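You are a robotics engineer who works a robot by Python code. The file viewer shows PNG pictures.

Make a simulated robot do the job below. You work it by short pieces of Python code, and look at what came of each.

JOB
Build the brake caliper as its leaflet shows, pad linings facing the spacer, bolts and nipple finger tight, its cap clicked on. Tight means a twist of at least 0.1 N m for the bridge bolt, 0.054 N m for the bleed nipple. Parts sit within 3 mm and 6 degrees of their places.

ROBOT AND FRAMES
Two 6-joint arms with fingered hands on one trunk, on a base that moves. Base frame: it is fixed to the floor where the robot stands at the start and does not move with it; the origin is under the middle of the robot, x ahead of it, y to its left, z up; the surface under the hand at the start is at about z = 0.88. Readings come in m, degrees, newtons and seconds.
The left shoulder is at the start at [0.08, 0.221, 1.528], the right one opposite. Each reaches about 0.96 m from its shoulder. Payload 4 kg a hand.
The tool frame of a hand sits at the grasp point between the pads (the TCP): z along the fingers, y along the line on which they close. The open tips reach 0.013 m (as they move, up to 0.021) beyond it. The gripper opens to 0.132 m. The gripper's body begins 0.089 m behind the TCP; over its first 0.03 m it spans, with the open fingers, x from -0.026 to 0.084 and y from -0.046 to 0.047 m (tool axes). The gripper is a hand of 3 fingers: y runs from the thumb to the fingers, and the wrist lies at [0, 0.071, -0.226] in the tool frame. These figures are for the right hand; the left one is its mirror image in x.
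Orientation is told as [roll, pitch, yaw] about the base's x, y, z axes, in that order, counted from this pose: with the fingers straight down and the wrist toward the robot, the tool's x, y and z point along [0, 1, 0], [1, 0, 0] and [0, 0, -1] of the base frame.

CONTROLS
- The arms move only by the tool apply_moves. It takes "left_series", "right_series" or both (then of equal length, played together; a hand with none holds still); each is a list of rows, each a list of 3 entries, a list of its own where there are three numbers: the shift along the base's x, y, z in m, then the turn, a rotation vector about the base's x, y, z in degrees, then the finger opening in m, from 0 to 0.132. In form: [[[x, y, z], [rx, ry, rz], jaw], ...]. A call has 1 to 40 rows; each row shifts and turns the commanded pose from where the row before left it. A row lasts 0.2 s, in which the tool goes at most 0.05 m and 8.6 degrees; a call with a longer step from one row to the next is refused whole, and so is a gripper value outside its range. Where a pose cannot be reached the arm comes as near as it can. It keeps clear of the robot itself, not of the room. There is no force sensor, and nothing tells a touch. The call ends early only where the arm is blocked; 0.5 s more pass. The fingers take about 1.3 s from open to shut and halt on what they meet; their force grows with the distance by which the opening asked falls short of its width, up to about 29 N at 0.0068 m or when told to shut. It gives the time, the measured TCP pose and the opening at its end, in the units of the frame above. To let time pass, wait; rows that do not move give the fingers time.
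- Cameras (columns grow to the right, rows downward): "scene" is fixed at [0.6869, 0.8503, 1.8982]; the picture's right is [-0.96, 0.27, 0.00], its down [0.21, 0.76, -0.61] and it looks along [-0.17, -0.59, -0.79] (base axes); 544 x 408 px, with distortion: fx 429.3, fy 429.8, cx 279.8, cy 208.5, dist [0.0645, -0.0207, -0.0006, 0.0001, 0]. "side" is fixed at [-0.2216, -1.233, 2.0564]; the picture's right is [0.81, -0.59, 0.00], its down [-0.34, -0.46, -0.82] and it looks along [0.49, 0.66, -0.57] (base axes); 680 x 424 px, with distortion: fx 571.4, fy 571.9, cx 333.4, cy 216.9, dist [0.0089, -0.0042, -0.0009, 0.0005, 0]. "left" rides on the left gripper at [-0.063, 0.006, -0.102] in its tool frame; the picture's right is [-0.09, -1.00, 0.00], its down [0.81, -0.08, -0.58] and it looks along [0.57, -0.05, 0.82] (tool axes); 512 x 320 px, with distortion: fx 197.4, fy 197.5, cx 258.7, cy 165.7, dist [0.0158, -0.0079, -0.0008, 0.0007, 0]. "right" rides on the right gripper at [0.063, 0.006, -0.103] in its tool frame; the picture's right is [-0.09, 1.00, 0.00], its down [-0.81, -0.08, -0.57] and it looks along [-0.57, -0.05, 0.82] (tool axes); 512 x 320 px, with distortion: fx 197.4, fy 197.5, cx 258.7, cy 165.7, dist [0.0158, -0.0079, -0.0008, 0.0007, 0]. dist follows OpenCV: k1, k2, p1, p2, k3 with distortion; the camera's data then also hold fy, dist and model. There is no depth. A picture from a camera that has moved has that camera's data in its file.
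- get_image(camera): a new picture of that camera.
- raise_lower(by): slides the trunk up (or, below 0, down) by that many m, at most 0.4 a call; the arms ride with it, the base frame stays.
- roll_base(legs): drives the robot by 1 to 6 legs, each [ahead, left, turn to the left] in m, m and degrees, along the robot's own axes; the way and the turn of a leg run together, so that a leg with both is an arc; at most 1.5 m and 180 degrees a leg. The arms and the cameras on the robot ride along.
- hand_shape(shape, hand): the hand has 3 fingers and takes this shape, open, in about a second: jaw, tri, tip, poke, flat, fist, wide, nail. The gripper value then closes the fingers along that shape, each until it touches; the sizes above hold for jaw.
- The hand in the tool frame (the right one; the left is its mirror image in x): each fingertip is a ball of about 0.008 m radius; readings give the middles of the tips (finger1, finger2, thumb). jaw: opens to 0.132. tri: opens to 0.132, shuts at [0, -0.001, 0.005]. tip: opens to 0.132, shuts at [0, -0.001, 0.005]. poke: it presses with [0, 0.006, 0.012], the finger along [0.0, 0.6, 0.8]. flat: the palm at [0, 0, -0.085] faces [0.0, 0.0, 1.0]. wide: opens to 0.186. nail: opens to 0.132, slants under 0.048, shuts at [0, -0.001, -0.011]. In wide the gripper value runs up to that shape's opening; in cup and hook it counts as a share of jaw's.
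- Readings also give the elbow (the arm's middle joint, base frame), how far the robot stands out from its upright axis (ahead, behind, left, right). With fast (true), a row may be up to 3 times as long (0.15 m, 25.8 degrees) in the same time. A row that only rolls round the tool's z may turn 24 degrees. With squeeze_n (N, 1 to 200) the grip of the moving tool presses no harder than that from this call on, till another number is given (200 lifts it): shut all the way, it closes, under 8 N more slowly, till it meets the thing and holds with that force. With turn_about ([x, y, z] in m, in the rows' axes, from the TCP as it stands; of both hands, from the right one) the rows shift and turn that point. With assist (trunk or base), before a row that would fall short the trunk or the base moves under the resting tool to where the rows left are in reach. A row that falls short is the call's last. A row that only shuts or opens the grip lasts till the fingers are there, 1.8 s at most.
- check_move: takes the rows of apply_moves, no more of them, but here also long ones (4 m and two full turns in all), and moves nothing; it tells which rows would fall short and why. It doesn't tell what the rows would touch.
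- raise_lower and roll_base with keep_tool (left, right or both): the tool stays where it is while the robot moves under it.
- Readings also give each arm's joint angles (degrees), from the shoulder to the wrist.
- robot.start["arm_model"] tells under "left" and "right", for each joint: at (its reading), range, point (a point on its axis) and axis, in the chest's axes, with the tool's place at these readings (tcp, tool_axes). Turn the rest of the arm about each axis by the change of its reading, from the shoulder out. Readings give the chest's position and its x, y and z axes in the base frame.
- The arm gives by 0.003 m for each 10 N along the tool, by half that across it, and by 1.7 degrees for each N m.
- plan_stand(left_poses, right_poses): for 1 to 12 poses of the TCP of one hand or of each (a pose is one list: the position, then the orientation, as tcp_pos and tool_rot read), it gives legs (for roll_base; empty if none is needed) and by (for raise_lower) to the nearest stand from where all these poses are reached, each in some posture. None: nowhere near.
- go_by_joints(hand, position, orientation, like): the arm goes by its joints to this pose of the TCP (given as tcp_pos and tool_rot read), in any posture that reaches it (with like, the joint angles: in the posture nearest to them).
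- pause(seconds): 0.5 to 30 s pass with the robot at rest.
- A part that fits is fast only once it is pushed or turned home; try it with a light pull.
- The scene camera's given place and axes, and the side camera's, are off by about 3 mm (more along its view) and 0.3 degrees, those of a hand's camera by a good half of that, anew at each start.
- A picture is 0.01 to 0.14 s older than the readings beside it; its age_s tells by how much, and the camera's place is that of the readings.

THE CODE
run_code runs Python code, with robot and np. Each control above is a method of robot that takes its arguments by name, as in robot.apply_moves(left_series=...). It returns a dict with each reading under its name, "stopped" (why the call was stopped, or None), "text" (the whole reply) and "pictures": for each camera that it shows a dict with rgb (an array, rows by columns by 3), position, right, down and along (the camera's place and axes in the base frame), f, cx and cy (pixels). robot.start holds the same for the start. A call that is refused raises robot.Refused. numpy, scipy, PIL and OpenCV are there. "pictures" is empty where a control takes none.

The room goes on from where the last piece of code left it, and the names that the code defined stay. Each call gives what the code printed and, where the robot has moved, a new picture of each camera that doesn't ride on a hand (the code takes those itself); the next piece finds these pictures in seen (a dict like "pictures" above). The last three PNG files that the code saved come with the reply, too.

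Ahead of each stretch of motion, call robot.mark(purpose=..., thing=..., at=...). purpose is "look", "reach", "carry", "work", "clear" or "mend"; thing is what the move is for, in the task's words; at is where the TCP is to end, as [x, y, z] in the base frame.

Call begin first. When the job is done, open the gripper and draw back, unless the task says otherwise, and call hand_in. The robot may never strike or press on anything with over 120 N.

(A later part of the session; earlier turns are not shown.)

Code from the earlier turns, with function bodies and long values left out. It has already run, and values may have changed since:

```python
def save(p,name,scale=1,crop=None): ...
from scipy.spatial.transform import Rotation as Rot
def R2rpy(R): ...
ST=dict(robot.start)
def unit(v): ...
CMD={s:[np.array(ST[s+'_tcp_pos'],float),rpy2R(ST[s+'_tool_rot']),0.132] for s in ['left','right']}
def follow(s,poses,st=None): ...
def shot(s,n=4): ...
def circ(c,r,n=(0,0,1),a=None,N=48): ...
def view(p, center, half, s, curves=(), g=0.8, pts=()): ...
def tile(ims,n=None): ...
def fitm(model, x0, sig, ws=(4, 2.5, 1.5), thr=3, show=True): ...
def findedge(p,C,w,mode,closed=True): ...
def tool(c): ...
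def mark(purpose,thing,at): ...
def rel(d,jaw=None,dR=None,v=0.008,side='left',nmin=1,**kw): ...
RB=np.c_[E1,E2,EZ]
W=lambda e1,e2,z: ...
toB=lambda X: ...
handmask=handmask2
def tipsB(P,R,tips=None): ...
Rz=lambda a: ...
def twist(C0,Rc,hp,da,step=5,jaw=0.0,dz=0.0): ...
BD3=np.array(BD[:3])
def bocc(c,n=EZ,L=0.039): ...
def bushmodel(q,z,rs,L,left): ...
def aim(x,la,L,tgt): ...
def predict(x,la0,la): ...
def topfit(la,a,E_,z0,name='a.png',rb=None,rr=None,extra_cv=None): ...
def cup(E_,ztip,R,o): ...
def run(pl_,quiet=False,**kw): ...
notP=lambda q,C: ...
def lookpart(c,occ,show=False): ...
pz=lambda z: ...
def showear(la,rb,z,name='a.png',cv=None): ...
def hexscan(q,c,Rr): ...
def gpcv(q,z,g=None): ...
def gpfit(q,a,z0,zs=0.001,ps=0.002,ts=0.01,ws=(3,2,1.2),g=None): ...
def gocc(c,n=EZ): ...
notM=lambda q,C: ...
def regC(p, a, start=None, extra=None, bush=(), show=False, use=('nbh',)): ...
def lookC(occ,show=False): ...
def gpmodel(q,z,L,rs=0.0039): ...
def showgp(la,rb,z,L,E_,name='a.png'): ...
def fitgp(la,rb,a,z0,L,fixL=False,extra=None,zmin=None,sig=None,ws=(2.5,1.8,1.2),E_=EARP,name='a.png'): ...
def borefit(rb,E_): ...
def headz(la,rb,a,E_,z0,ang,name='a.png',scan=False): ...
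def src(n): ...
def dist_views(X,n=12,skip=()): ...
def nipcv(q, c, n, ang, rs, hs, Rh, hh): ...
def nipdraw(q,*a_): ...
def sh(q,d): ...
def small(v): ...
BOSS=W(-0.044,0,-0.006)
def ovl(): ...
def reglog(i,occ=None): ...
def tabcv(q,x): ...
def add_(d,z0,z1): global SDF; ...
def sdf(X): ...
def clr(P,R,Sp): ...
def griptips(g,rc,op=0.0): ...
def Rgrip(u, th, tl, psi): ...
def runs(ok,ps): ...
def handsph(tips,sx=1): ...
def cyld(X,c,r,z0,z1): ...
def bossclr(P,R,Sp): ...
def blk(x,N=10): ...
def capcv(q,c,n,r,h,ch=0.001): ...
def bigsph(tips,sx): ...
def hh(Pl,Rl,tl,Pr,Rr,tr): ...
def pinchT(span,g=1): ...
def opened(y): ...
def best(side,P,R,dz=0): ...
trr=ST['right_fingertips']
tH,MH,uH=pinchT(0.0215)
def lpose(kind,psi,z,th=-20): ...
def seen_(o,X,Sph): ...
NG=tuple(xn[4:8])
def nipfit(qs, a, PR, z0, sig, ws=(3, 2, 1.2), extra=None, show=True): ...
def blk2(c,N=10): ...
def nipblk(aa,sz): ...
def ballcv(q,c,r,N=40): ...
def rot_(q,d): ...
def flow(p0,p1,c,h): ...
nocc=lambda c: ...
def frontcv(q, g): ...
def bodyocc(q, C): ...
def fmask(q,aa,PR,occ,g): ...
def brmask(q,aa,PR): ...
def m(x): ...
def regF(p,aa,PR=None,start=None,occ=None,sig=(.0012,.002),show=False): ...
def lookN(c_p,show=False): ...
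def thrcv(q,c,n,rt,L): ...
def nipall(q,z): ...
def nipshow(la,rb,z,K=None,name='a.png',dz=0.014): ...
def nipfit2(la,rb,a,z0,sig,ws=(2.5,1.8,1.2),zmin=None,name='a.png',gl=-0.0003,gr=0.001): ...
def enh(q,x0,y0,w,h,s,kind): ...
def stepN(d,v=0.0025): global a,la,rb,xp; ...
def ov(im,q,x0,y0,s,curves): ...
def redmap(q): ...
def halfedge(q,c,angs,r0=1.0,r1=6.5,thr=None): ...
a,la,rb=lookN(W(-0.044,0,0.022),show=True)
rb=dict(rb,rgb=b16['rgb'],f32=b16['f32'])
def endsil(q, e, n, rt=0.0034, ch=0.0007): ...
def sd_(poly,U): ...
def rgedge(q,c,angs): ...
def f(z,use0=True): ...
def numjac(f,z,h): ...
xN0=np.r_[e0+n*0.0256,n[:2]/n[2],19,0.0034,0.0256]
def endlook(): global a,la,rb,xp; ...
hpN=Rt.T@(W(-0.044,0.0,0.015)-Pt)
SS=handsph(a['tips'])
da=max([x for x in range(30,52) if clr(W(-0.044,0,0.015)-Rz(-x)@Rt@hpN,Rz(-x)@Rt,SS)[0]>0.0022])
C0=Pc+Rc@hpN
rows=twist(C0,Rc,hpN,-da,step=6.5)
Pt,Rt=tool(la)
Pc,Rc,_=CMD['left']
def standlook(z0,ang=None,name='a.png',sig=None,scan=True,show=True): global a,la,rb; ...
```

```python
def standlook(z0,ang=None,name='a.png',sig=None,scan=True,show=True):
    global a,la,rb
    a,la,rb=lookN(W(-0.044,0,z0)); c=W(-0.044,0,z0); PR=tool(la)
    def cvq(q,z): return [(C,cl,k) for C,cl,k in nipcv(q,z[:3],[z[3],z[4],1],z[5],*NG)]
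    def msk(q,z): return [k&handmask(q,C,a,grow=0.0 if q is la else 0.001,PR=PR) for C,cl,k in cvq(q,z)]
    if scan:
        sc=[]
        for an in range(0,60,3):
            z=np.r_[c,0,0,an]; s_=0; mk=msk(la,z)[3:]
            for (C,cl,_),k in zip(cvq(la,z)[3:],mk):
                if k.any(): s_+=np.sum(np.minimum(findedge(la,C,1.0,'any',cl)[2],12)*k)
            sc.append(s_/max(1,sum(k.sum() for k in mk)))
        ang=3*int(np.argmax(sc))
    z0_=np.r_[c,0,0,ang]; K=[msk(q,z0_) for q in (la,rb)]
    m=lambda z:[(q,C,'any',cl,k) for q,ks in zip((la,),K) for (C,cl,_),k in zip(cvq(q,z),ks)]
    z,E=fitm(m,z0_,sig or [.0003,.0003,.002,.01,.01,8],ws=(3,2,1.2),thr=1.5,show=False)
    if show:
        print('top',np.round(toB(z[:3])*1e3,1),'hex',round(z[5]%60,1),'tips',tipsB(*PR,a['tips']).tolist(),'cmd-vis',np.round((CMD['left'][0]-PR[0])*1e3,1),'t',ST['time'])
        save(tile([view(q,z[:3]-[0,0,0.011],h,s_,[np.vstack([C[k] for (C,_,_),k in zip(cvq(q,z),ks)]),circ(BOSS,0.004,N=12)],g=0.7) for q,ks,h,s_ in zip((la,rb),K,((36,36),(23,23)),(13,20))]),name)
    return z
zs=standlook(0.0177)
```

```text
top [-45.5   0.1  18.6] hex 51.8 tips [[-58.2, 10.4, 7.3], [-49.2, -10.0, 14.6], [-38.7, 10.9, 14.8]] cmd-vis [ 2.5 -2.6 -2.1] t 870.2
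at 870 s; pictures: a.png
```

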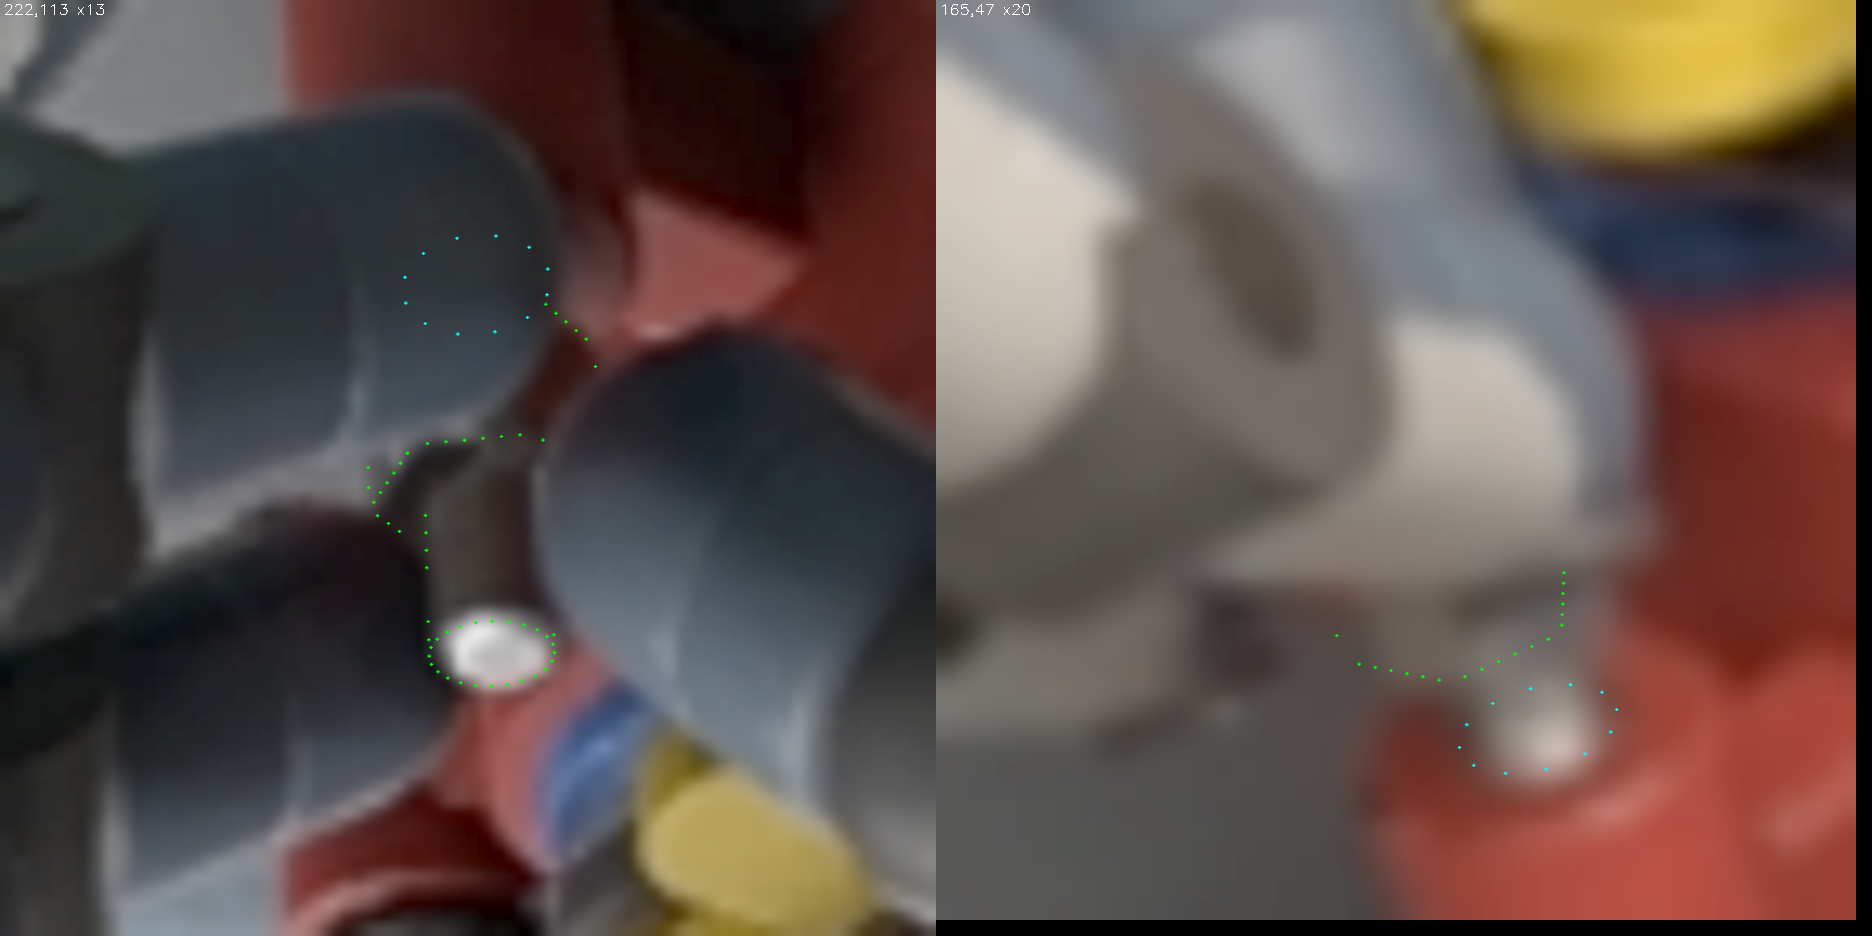

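```python
uH=unit([0.012,0.0215,0.0017]); MH=np.array([0.006,0,0.0043]); NS=dict(o=np.array([0.0015,-0.0027,-0.0022]),th=-20,p0=-47,p1=-107,jaw=0.012)
def poseN(psi,z,jaw,o=None):
    R=Rgrip(uH,NS['th'],0,psi); return [W(-0.044,0,z)+(NS['o'] if o is None else o)-R@MH,R,jaw]
def ease(n): u=np.r_[0.5,np.ones(n-2),0.5]; return np.cumsum(u)/u.sum()
Pc,Rc,_=CMD['left']; psi_c=np.degrees(np.arctan2(*(Rc@uH)[[1,0]])); zc=toB(Pc+Rc@MH-NS['o'])[2]; print(psi_c,zc,np.round(toB(Pc+Rc@MH-NS['o'])*1e3,1))
Pa,Ra,_=poseN(psi_c,zc,0); dR0=Rot.from_matrix(Rc@Ra.T).as_rotvec(); dM=(Pc+Rc@MH)-(Pa+Ra@MH); print(np.degrees(dR0),dM)
rows=[]
for t in ease(9):
    psi=psi_c+(NS['p0']-psi_c)*t; z=zc+(0.0055-zc)*np.clip((t-0.25)/0.6,0,1); P,R,j=poseN(psi,z,NS['jaw'] if t>0.1 else 0.006)
    R2=Rot.from_rotvec(dR0*(1-t)).as_matrix()@R; rows.append([P+R@MH+dM*(1-t)-R2@MH,R2,j])
So=handsph(opened(0.0145))
def nipclr(P,R,Sp,top):
    X=(P+Sp[:,:3]@R.T-BD3)@RB; return (np.minimum(cyld(X,[-0.044,0],0.003,0,top),cyld(X,[-0.044,0],0.006,top-0.0182,top-0.0092))-Sp[:,3]).min()
for p in rows: print('clr %.1f nip %.1f boss %.1f'%(clr(p[0]-NS['o'],p[1],So)[0]*1e3,nipclr(p[0]-NS['o'],p[1],So,0.0177)*1e3,bossclr(p[0]-NS['o'],p[1],So).min()*1e3))
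print(follow('left',rows)[0])
Sc=handsph(tH)
print([round(clr(poseN(p,0.0055,0,0)[0],poseN(p,0.0055,0)[1],S_)[0]*1e3,1) for S_ in (Sc,So) for p in (-47,-100,-104,-107,-110)])
```

```text
-111.44391523286325 0.01429416022644614 [-44.1  -0.6  14.3]
[-1.5735 -1.5403  0.0158] [ 0.     -0.0006  0.    ]
clr 2.3 nip 3.4 boss 7.4
clr 4.4 nip 3.4 boss 7.6
clr 6.6 nip 3.0 boss 7.3
clr 9.0 nip 2.4 boss 6.7
clr 10.7 nip 2.2 boss 6.3
clr 10.0 nip 2.2 boss 6.0
clr 9.5 nip 2.3 boss 4.8
clr 8.5 nip 2.4 boss 4.4
clr 7.8 nip 2.4 boss 4.4
2.223983122947814
[np.float64(5.9), np.float64(6.0), np.float64(3.9), np.float64(2.4), np.float64(0.6), np.float64(7.8), np.float64(4.8), np.float64(2.5), np.float64(0.9), np.float64(-0.7)]
at 870 s; pictures: none, as the robot has not moved
```

```python
NS.update(p0=-48.5,p1=-105.5)
rows=[]
for t in ease(9):
    psi=psi_c+(NS['p0']-psi_c)*t; z=zc+(0.0055-zc)*np.clip((t-0.25)/0.6,0,1); P,R,j=poseN(psi,z,NS['jaw'] if t>0.1 else 0.006)
    R2=Rot.from_rotvec(dR0*(1-t)).as_matrix()@R; rows.append([P+R@MH+dM*(1-t)-R2@MH,R2,j])
assert follow('left',rows)[0]>2.5
run({'left':rows})
zs=standlook(0.0177); P,R=tool(la); print('M',np.round(toB(P+R@MH)*1e3,1))
```

```text
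left pos [ 0.5392 -0.0722  0.9364] rot [19.6, 6.7, -77.2] err mm [0.2 2.3 1.4] deg [ 0.4 -0.1  0.1] open 0.0125 q [-49.3, 26.2, 0.0, 53.5, -37.9, -113.1, -26.2] t 872.6
top [-45.9  -0.8  19.1] hex 56.2 tips [[-59.3, -14.2, -3.1], [-36.6, -13.8, 3.9], [-50.7, 14.9, 4.0]] cmd-vis [ 1.1 -2.2 -1.4] t 872.6
M [-43.7  -0.4   4.6]
at 873 s; pictures: scene, side, a.png
```

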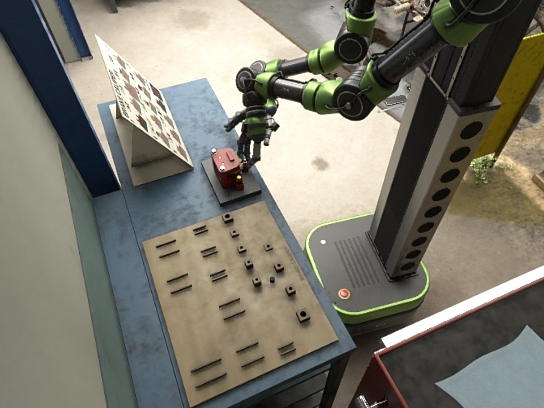

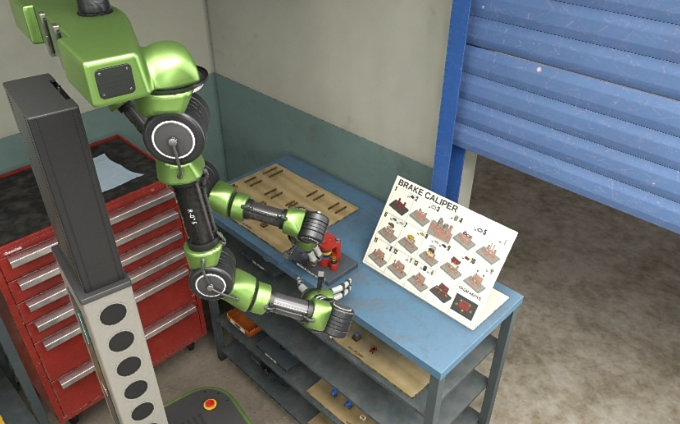

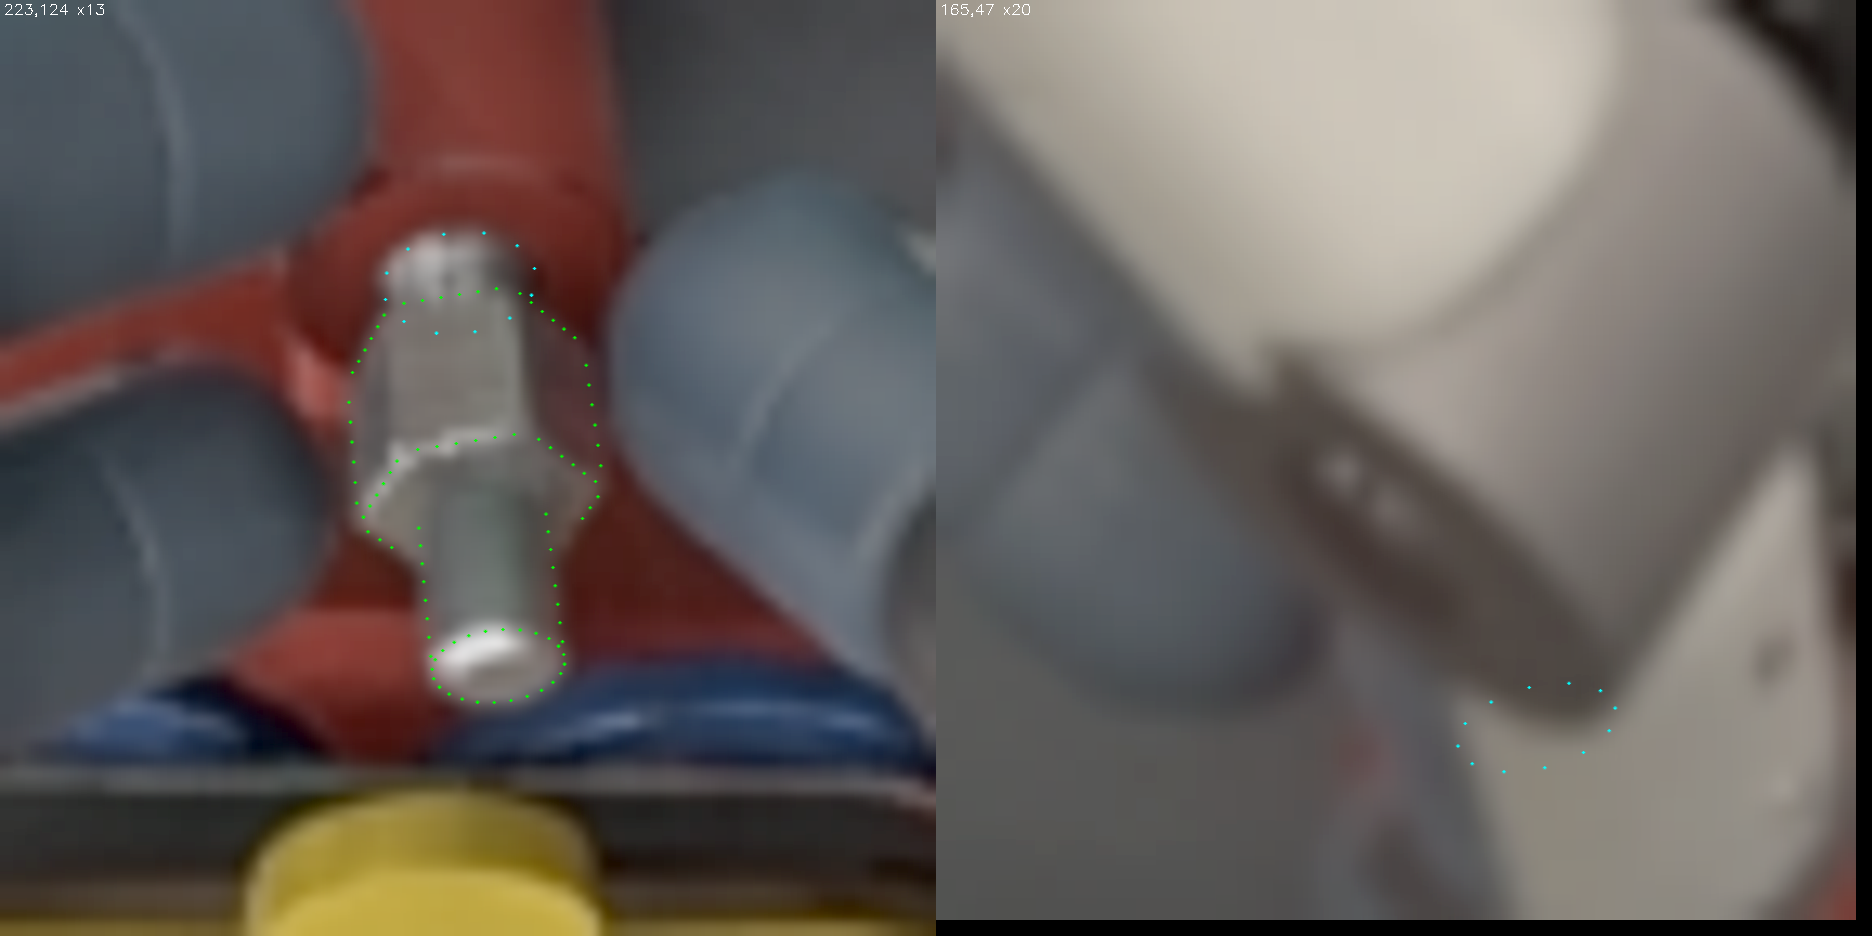

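```python
def axmodel(q,x):
    # x: top height, hexagon angle, lean (2), sizes (4), foot shift (2)
    n=unit([x[2],x[3],1]); c=BOSS+[x[8],x[9],0]+n*(x[0]+0.006)/n[2]; return nipcv(q,c,n,x[1],*x[4:8])
x0=np.r_[0.0178,56,0,0,NG,0,0]; PR=tool(la)
K=[k&handmask(la,C,a,grow=0.0,PR=PR) for C,cl,k in axmodel(la,x0)]
m=lambda x:[(la,C,'any',cl,k) for (C,cl,_),k in zip(axmodel(la,x),K)]
x,E=fitm(m,x0,[.002,8,.02,.04,.0003,.001,.0004,.001,.0002,.0003],ws=(3,2,1.2),thr=1.5); print(np.round(x[1],1),np.round(np.r_[x[0],x[2:]]*1e3,2))
save(tile([view(la,BOSS+[0,0,0.012],(30,30),16,[np.vstack([k[1][k[4]] for k in m(x)])],g=0.7)]),'a.png')
```

```text
n 76 median px 0.14 sd [0.0007 4.5565 0.0411 0.0212 0.0002 0.0004 0.0002 0.0005 0.0004 0.0003]
58.1 [ 17.76  11.21 -13.15   3.23   9.43   6.31   8.67   0.    -0.05]
at 873 s; pictures: a.png
```

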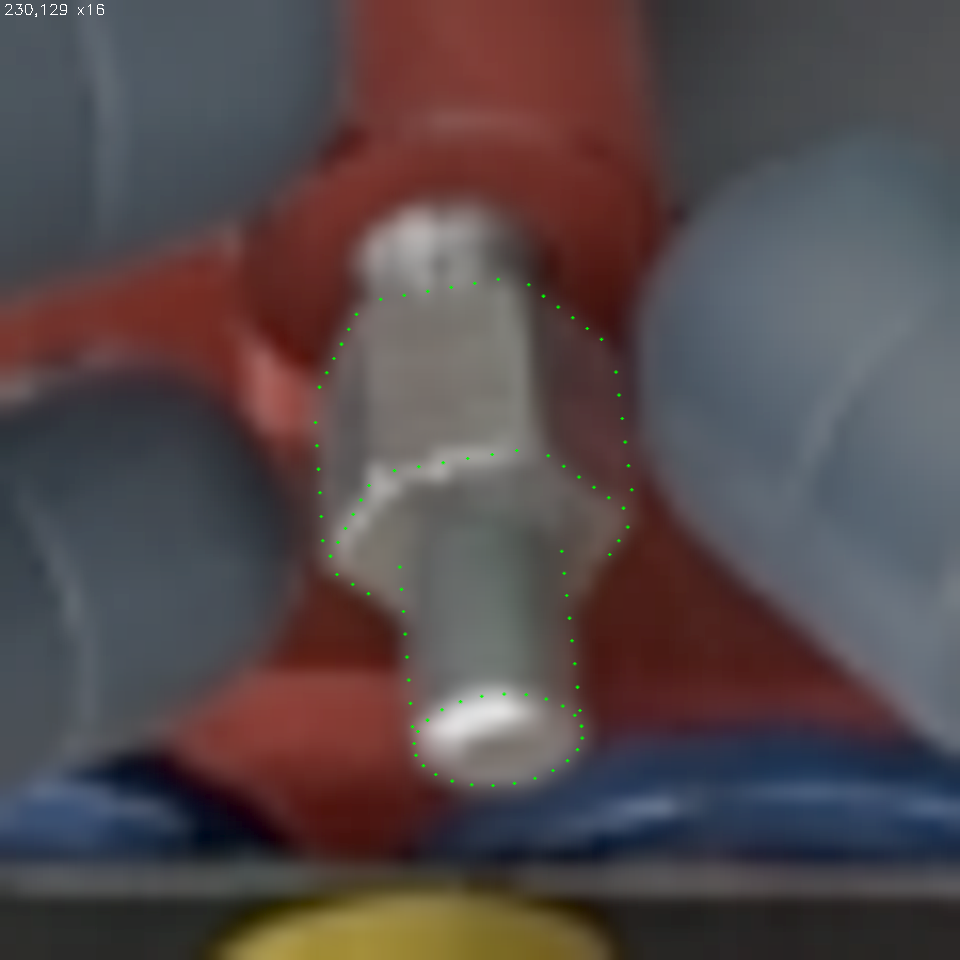

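```python
NG=(0.0032,0.0094,0.0063,0.0087); NS.update(top=0.0178,hex=58.1,z=0.0055,o=np.array([0.0012,-0.0023,-0.0014]))
def meaN(name='a.png',show=True,ang=None):
    # height and hexagon angle with the axis on the hole
    global a,la
    a=shot('left',8); la=regF(a,a,occ=nocc(W(-0.044,0,NS['top']))); PR=tool(la)
    mk=lambda x:[k&handmask(la,C,a,grow=0.0,PR=PR) for C,cl,k in axmodel(la,x)]
    best_=None
    for an in ([ang] if ang is not None else range(0,60,10)):
        x0=np.r_[NS['top'],an,0,0,NG,0,0]; K=mk(x0); X=lambda y:np.r_[y[:4],NG,y[4:]]
        m=lambda y:[(la,C,'any',cl,k) for (C,cl,_),k in zip(axmodel(la,X(y)),K)]
        y,E=fitm(m,np.r_[x0[:4],0,0],[.001,8,.004,.004,.0002,.0004],ws=(2.5,1.5,1.2),thr=1.5,show=False)
        K=mk(X(y)); M=m(y); sc=sum(np.sum(np.minimum(findedge(la,C,0.6,'any',cl)[2],12)*k) for _,C,_,cl,k in M[3:])/max(1,sum(k.sum() for *_,k in M[3:]))
        if best_ is None or sc>best_[0]: best_=(sc,y,np.vstack([k[1][k[4]] for k in M]))
    sc,y,cv=best_; P,R=PR
    print('  top %.2f hex %.1f'%(y[0]*1e3,y[1]%60),'shift',np.round(y[4:]*1e3,1),'M',np.round(toB(P+R@MH)*1e3,1),'cmd-vis',np.round((CMD['left'][0]-P)*1e3,1),'tips',np.round(np.array(a['tips'])*1e3,1).tolist(),'t',ST['time'])
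    NS['im']=view(la,BOSS+[0,0,0.010],(32,32),10,[cv],g=0.7)
    if show: save(NS['im'],name)
    return y
def turnN(z,press=0.0006,sq=5):
    p0=poseN(NS['p0'],z,0.0)
    rows=[[CMD['left'][0],CMD['left'][1],0.0]]+[poseN(NS['p0']+(NS['p1']-NS['p0'])*t,z-press,0.0) for t in ease(8)]
    run({'left':rows},quiet=True,squeeze_n=sq)
turnN(0.0052)
y=meaN(); im1=NS['im']
```

```text
top 17.21 hex 45.8 shift [-0.1 -0.3] M [-45.    0.9   4.3] cmd-vis [ 2.3 -3.  -1.1] tips [[-11.3, 5.8, 3.7], [11.9, 10.0, 4.9], [0.2, -10.0, 4.4]] t 875.3
at 875 s; pictures: scene, side, a.png
```

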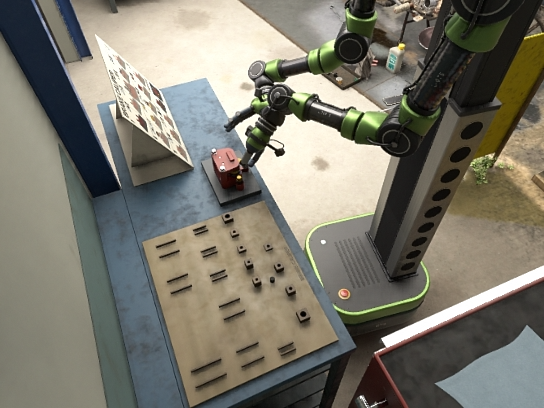

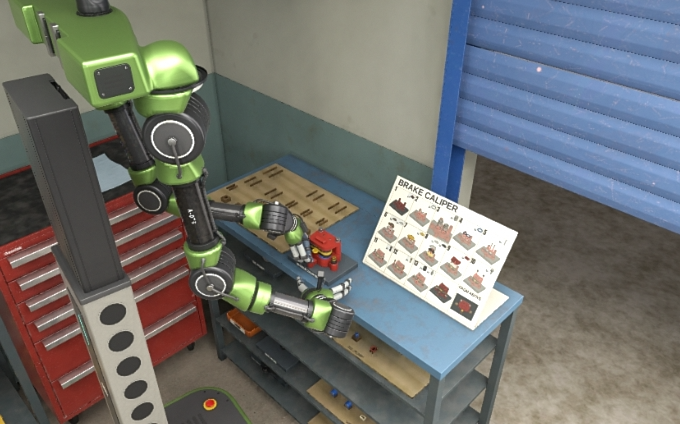

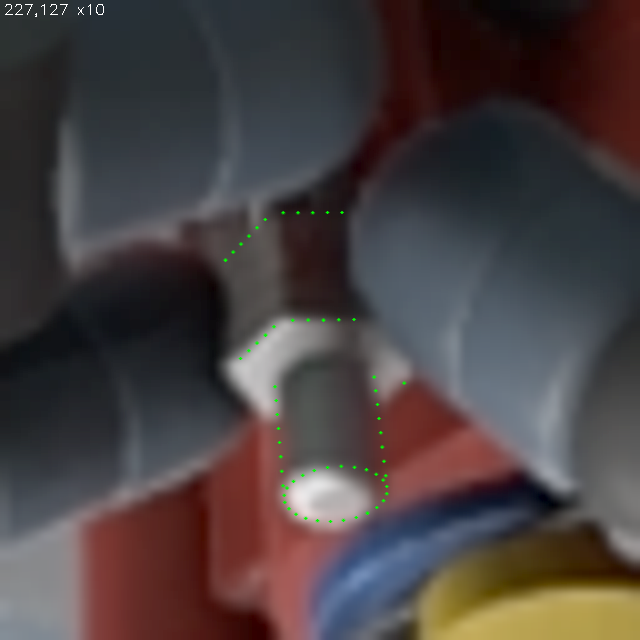

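```python
def backN(z):
    Pc,Rc,_=CMD['left']
    rows=[[Pc+[0,0,0.0004],Rc,NS['jaw']]]+[poseN(NS['p1']+(NS['p0']-NS['p1'])*t,z,NS['jaw']) for t in ease(6)]; rows.append(list(rows[-1]))
    run({'left':rows},quiet=True,fast=True)
ims=[]; HIST=[(0,17.8,58.1)]; TURN=41+72
for k in range(3):
    backN(NS['top']-0.0124); y=meaN(show=False); ims.append(NS['im']); NS['top']=y[0]; HIST.append((TURN,y[0]*1e3,y[1]%60))
    P,R=tool(la); err=toB(P+R@MH)-[-0.044,0,0]
    if np.linalg.norm(err[:2])>0.002 or k==2: break
    turnN(NS['top']-0.0126); TURN+=60; print('held',ST['left_fingertips'])
save(tile(ims),'a.png')
```

```text
top 17.62 hex 43.4 shift [-0.  -0.2] M [-43.3   0.6   5.7] cmd-vis [ 0.6 -2.9 -1.7] tips [[-12.0, 13.0, 4.5], [12.1, 14.3, 5.3], [0.2, -14.7, 4.4]] t 877.9
held [[-0.0129, 0.0051, 0.0039], [0.0114, 0.0108, 0.0059], [0.0006, -0.0105, 0.004]]
  top 17.60 hex 53.2 shift [-0.1 -0.1] M [-43.7   1.3   5.2] cmd-vis [ 1.1 -3.6 -1.4] tips [[-12.4, 13.2, 4.9], [12.1, 14.2, 6.0], [0.5, -15.2, 4.4]] t 883.3
held [[-0.0124, 0.0058, 0.0042], [0.0127, 0.0115, 0.0056], [-0.0004, -0.012, 0.0036]]
  top 17.32 hex 53.8 shift [-0.  -0.1] M [-43.6   0.9   5.8] cmd-vis [ 1.  -3.2 -2. ] tips [[-11.7, 13.3, 4.6], [11.6, 13.6, 4.8], [-0.1, -14.3, 4.2]] t 889.0
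at 889 s; pictures: scene, side, a.png
```

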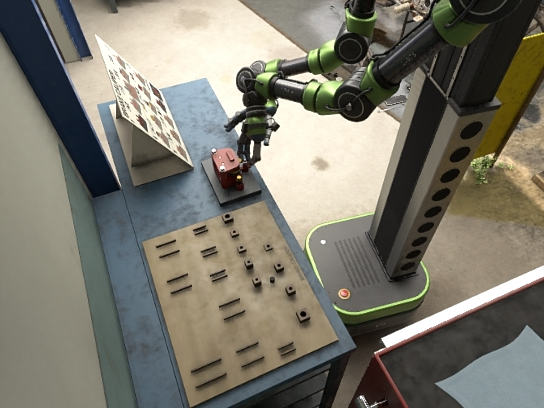

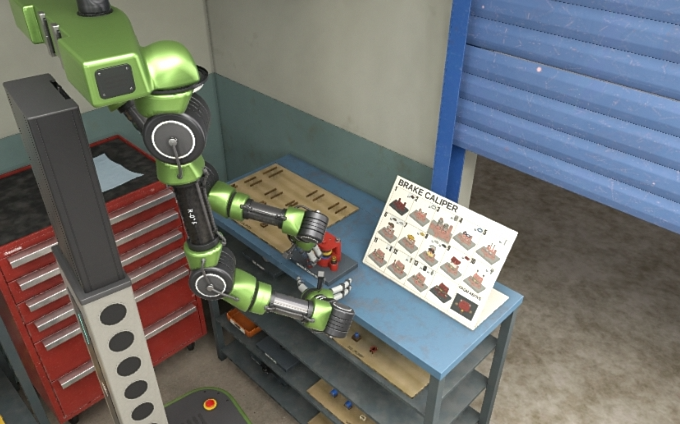

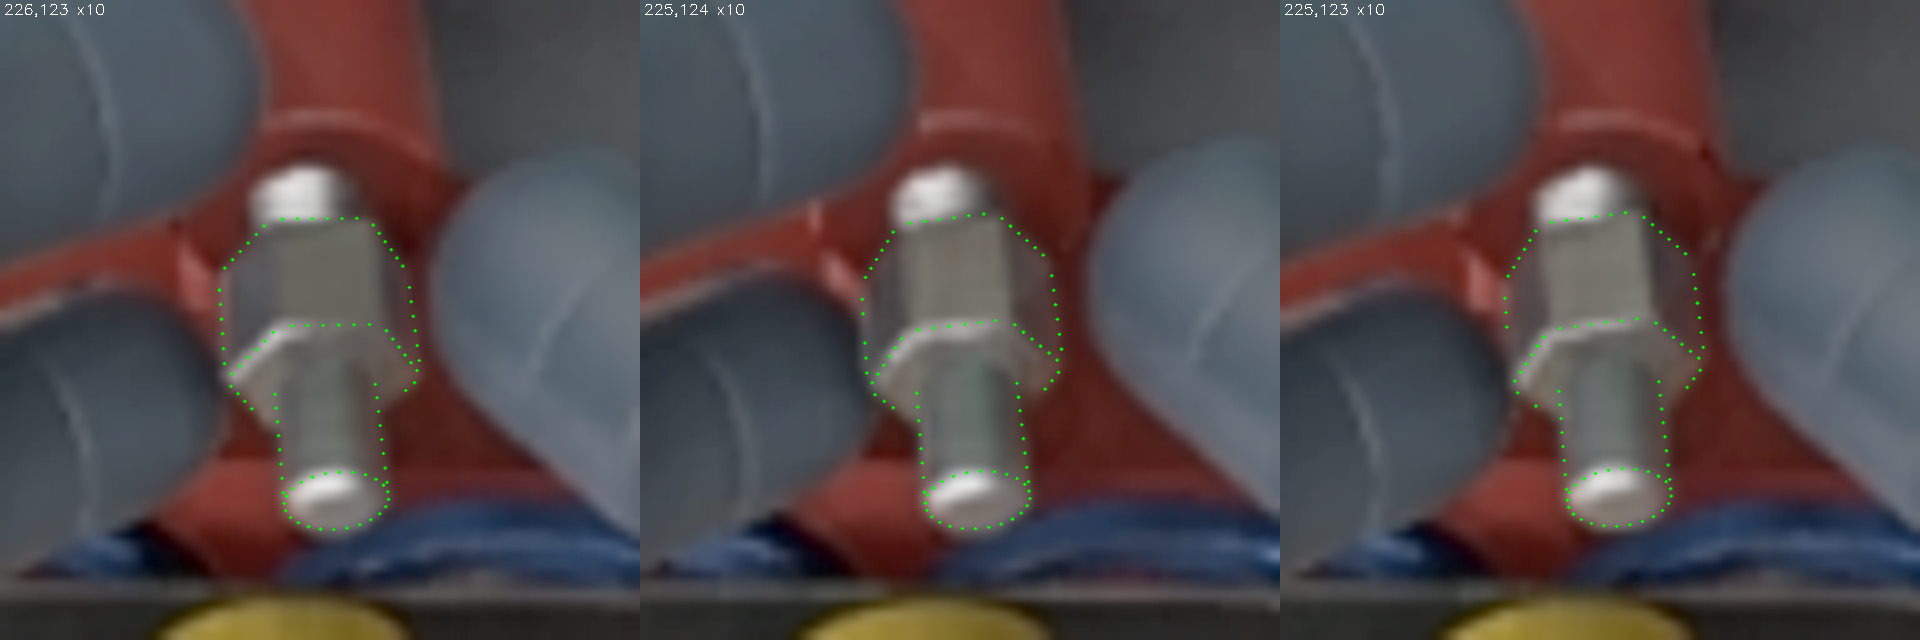

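```python
NS['o']=np.array([0.0010,-0.0031,-0.0016]); z=NS['top']-0.0126
pm=-78
rows=[[CMD['left'][0],CMD['left'][1],0.0]]+[poseN(NS['p0']+(pm-NS['p0'])*t,z-0.0004,0.0) for t in ease(5)]
run({'left':rows},quiet=True,squeeze_n=5); y=meaN(show=False); ims=[NS['im']]
rows=[poseN(pm+(NS['p1']-pm)*t,z-0.0006,0.0) for t in ease(5)]
run({'left':rows},quiet=True); y=meaN(show=False); ims.append(NS['im']); TURN+=57
save(tile(ims),'a.png')
```

```text
top 16.70 hex 34.9 shift [-0.1 -0.3] M [-44.6   0.1   4.6] cmd-vis [ 1.6 -3.  -1.9] tips [[-12.0, 5.7, 3.8], [12.2, 11.9, 4.2], [0.0, -12.4, 4.3]] t 890.9
  top 16.61 hex 14.2 shift [-0.1 -0.4] M [-44.7   0.5   4. ] cmd-vis [ 1.8 -3.5 -1.5] tips [[-12.0, 5.7, 3.8], [12.2, 11.9, 4.2], [0.0, -12.4, 4.3]] t 892.4
at 892 s; pictures: scene, side, a.png
```

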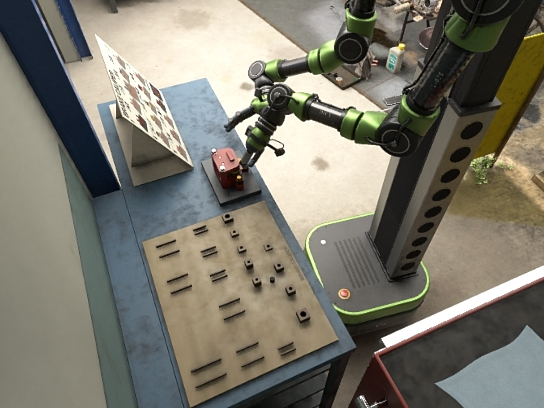

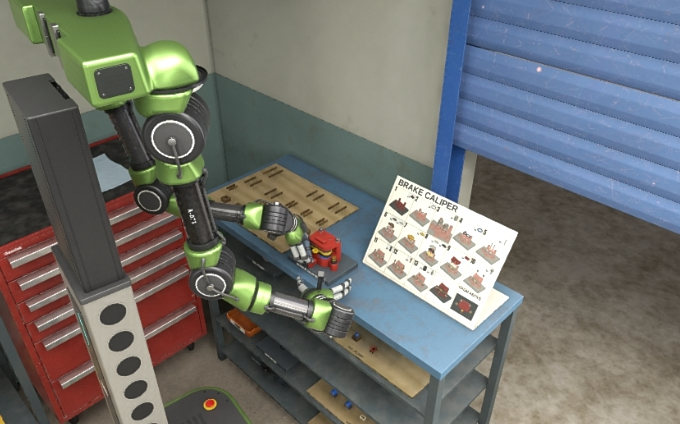

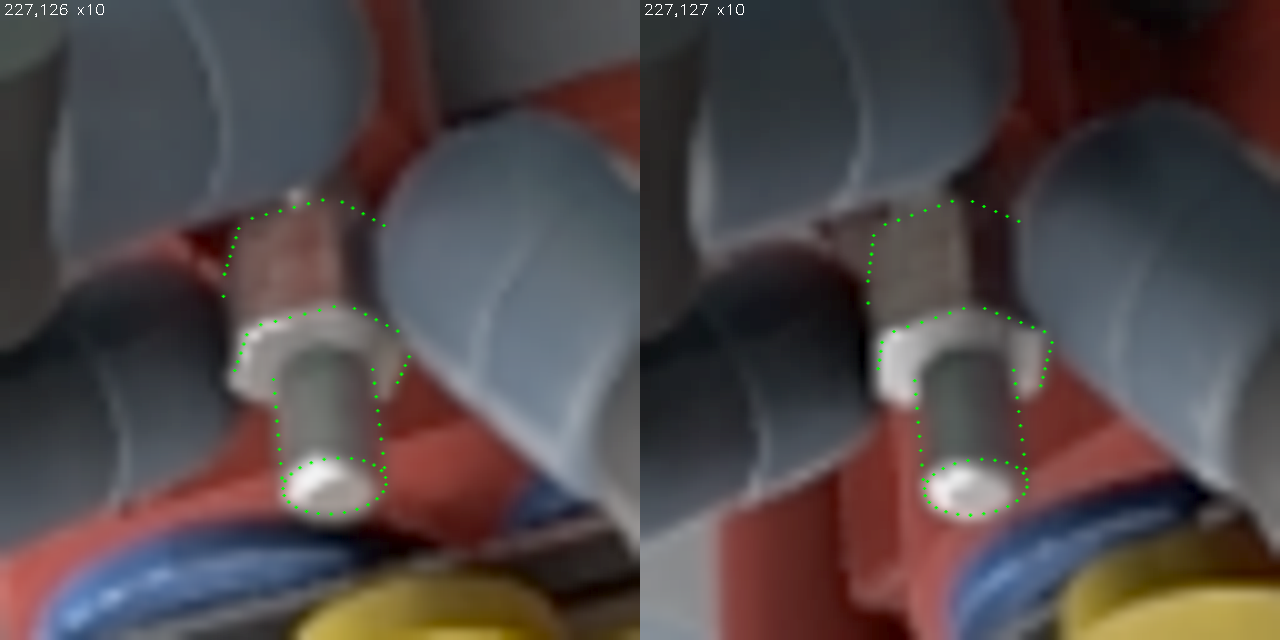

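```python
NS['top']=0.0170
RO=Rgrip(uH,-14,0,-60); print(R2rpy(RO)); JO=0.024; tO=[[-0.012,0.0198,0.005],[0.012,0.0200,0.0052],[0,-0.0205,0.004]]; SO=handsph(tO); F2=np.array(tO[1])
def orb(az,rho,z,o=None):
    return [W(-0.044+rho*np.cos(np.radians(az)),rho*np.sin(np.radians(az)),z)+(NS['o'] if o is None else o)-RO@F2,RO,JO]
def nipclr(P,R,Sp,top,idx=None):
    X=(P+Sp[:,:3]@R.T-BD3)@RB; d=np.minimum(cyld(X,[-0.044,0],0.0032,0,top),cyld(X,[-0.044,0],0.0063,top-0.0181,top-0.0094))-Sp[:,3]
    return d if idx is None else d[idx].min()
oth=[i for i in range(len(SO)) if not 20<=i<22]
for z in (0.0045,):
  for az,rho in [(-45,0.0175),(-45,0.0112),(-55,0.0112),(-70,0.0112),(-90,0.0112),(-130,0.0112),(-160,0.0112),(-180,0.0112),(-195,0.0112),(-195,0.0175),(-120,0.0175),(-90,0.0175)]:
    P,R,_=orb(az,rho,z,np.zeros(3)); d=nipclr(P,R,SO,0.017); i=oth[int(np.argmin(d[oth]))]; b_=bossclr(P,R,SO)
    print(az,rho,'clr %.1f'%(clr(P,R,SO)[0]*1e3),'ball %.1f'%(d[20]*1e3),'others %.1f (%d)'%(d[i]*1e3,i),'boss %.1f (%d)'%(b_.min()*1e3,b_.argmin()),best('left',P,R)[0],'hands %.0f'%(hh(P,R,tO,CMD['right'][0],CMD['right'][1],trr)*1e3))
```

```text
[ 14.1376   3.4137 -89.2293]
-45 0.0175 clr 5.1 ball 3.9 others 0.2 (0) boss -0.5 (0) 8 hands 53
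-45 0.0112 clr 4.7 ball -2.4 others 0.7 (22) boss 0.2 (61) 7 hands 51
-55 0.0112 clr 6.3 ball -2.4 others 1.3 (22) boss 0.3 (62) 7 hands 49
-70 0.0112 clr 8.4 ball -2.4 others 2.1 (22) boss 0.4 (62) 7 hands 47
-90 0.0112 clr 11.4 ball -2.4 others 2.8 (22) boss 0.6 (62) 6 hands 44
-130 0.0112 clr 16.1 ball -2.4 others 1.1 (63) boss 1.1 (62) 6 hands 39
-160 0.0112 clr 18.0 ball -2.4 others -0.4 (63) boss 1.5 (63) 5 hands 39
-180 0.0112 clr 18.2 ball -2.4 others -0.6 (63) boss 1.5 (63) 5 hands 40
-195 0.0112 clr 17.7 ball -2.4 others -0.7 (22) boss 1.5 (63) 5 hands 41
-195 0.0175 clr 20.0 ball 3.9 others 4.6 (63) boss 3.1 (63) 5 hands 39
-120 0.0175 clr 19.3 ball 3.9 others 7.7 (63) boss 5.7 (63) 6 hands 37
-90 0.0175 clr 14.1 ball 3.9 others 9.0 (62) boss 6.2 (62) 7 hands 43
at 892 s; pictures: none, as the robot has not moved
```

```python
NS['o']=np.array([0.0013,-0.0030,-0.0017]); Pc,Rc,_=CMD['left']
Pe,Re,_=orb(-72,0.0185,0.0045); dr=Rot.from_matrix(Re@Rc.T).as_rotvec(); M0=Pc+Rc@MH; M1=Pe+Re@MH; print(np.round(toB(M1-NS['o'])*1e3,1))
rows=[[Pc+[0,0,0.0004],Rc,0.012]]
for t in ease(7):
    R=Rot.from_rotvec(dr*t).as_matrix()@Rc; rows.append([M0+(M1-M0)*t*t+[0,0,0.0004]*np.array(1-t)-R@MH,R,0.012 if t<0.3 else JO])
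for p in rows:
    S_=handsph(opened(0.0145 if p[2]<0.02 else 0.02)); print('clr %.1f nip %.1f'%(clr(p[0]-NS['o'],p[1],S_)[0]*1e3,nipclr(p[0]-NS['o'],p[1],S_,0.017).min()*1e3))
assert follow('left',rows)[0]>3
run({'left':rows},quiet=True)
y=meaN(); P,R=tool(la); print(tipsB(P,R,a['tips']),np.round(toB(Pe+Re@F2-NS['o'])*1e3,1))
```

```text
[-41.6   3.    5.1]
clr 1.9 nip 1.9
clr 3.8 nip 1.9
clr 7.5 nip 2.0
clr 9.4 nip 6.8
clr 12.7 nip 6.2
clr 14.8 nip 5.6
clr 12.1 nip 5.1
clr 10.8 nip 4.9
  top 16.80 hex 18.2 shift [0. 0.] M [-41.8   3.4   4.9] cmd-vis [ 1.5 -3.3 -1.6] tips [[-12.7, 20.3, 4.5], [11.9, 20.1, 5.7], [0.0, -20.6, 4.1]] t 895.1
[[-62.4 -14.1  -1. ]
 [-38.4 -17.3   3.8]
 [-44.9  24.6   4.9]] [-38.3 -17.6   4.5]
at 895 s; pictures: scene, side, a.png
```

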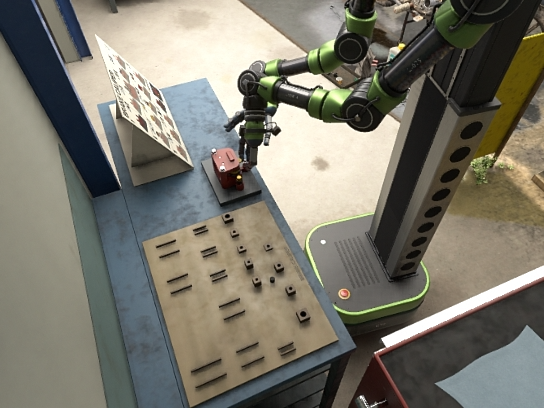

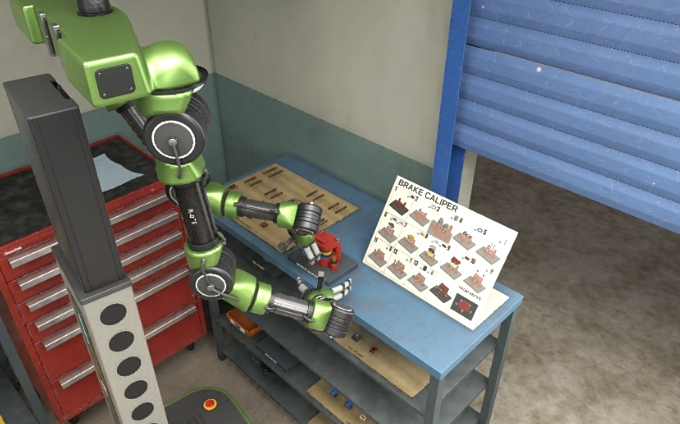

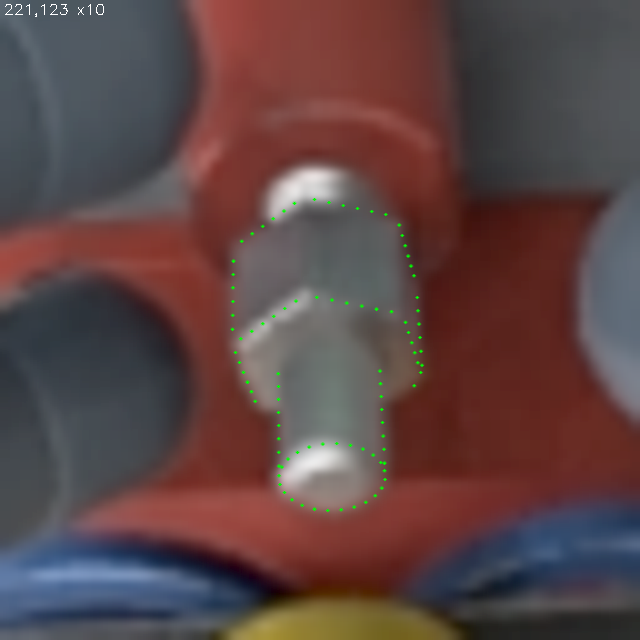

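```python
zf=0.0050; rho=0.0114
rows=[orb(-60,0.0150,zf),orb(-53,0.0122,zf)]+[orb(az,rho,zf) for az in (-60,-76,-93,-110)]
run({'left':rows},quiet=True,squeeze_n=7)
y=meaN(); P,R=tool(la); t=tipsB(P,R,a['tips']); print(t,'rho',np.hypot(t[1,0]+44,t[1,1]))
```

```text
top 16.77 hex 21.1 shift [-0.1 -0.3] M [-51.4   9.4   5. ] cmd-vis [ 1.4 -2.4 -1.1] tips [[-12.7, 20.3, 4.5], [11.9, 20.3, 5.2], [0.0, -20.6, 4.1]] t 896.9
[[-72.   -8.1  -0.9]
 [-48.2 -11.5   4.3]
 [-54.5  30.6   5. ]] rho 12.242957159118054
at 897 s; pictures: scene, side, a.png
```

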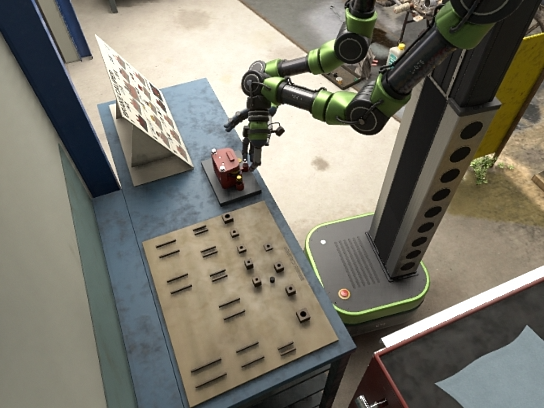

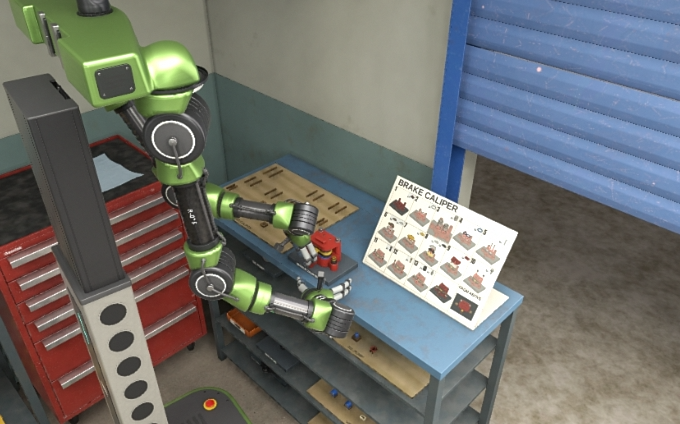

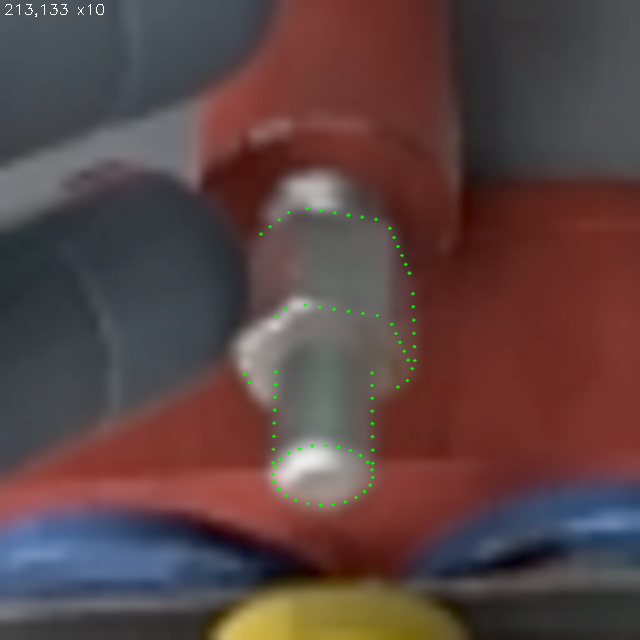

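```python
rho=0.0110
rows=[orb(az,rho,zf) for az in (-120,-136,-152,-168,-180)]+[orb(-186,0.0145,zf),orb(-176,0.018,zf),orb(-140,0.0185,zf),orb(-104,0.0185,zf),orb(-80,0.0185,zf),orb(-72,0.0185,zf)]
run({'left':rows},quiet=True)
y=meaN(); P,R=tool(la); t=tipsB(P,R,a['tips']); print(t)
```

```text
top 16.77 hex 1.0 shift [-0.1 -0.2] M [-41.7   2.7   5.5] cmd-vis [ 1.4 -2.6 -1.6] tips [[-12.7, 20.3, 4.5], [11.9, 19.7, 5.8], [0.0, -20.6, 4.1]] t 899.5
[[-62.3 -14.8  -0.5]
 [-38.2 -17.6   4.2]
 [-44.9  23.9   5.4]]
at 899 s; pictures: scene, side, a.png
```

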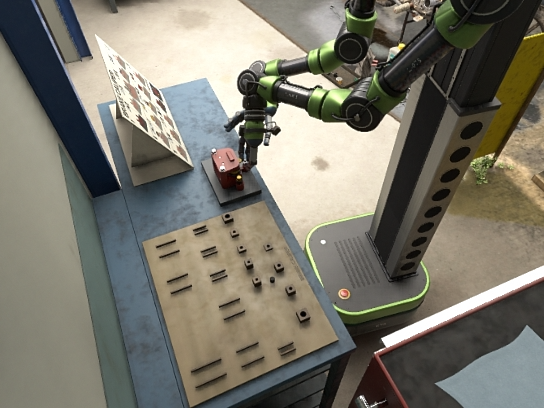

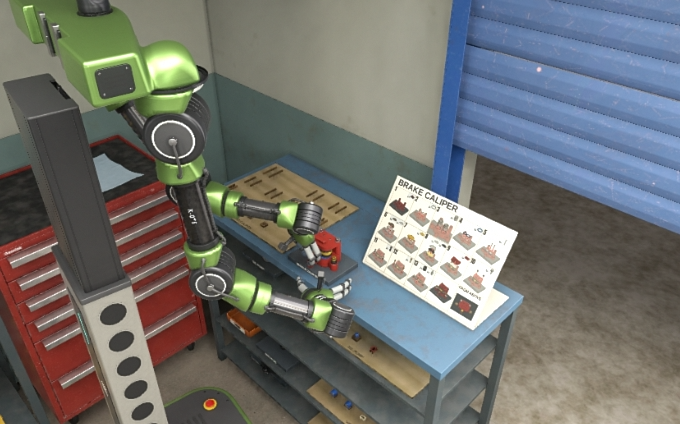

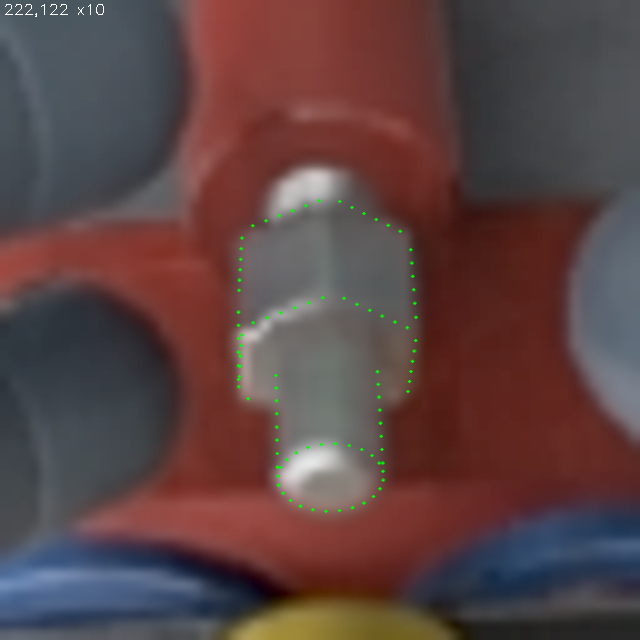

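```python
def loopN(rho,zf):
    return [orb(-60,0.0145,zf),orb(-53,0.0105,zf)]+[orb(az,rho,zf) for az in (-62,-79,-97,-115,-133,-151,-168,-180)]+[orb(-186,0.014,zf),orb(-176,0.018,zf),orb(-140,0.0185,zf),orb(-104,0.0185,zf),orb(-76,0.0185,zf)]
run({'left':loopN(0.0090,0.0050)},quiet=True,squeeze_n=10)
y=meaN(); P,R=tool(la); t=tipsB(P,R,a['tips']); print(t)
```

```text
top 16.47 hex 50.3 shift [-0. -0.] M [-43.6   2.5   5. ] cmd-vis [ 2.  -2.7 -1.1] tips [[-12.7, 20.3, 4.5], [11.9, 19.7, 5.8], [0.0, -20.6, 4.1]] t 903.0
[[-64.2 -15.   -0.9]
 [-40.1 -17.8   3.8]
 [-46.8  23.7   5. ]]
at 903 s; pictures: scene, side, a.png
```

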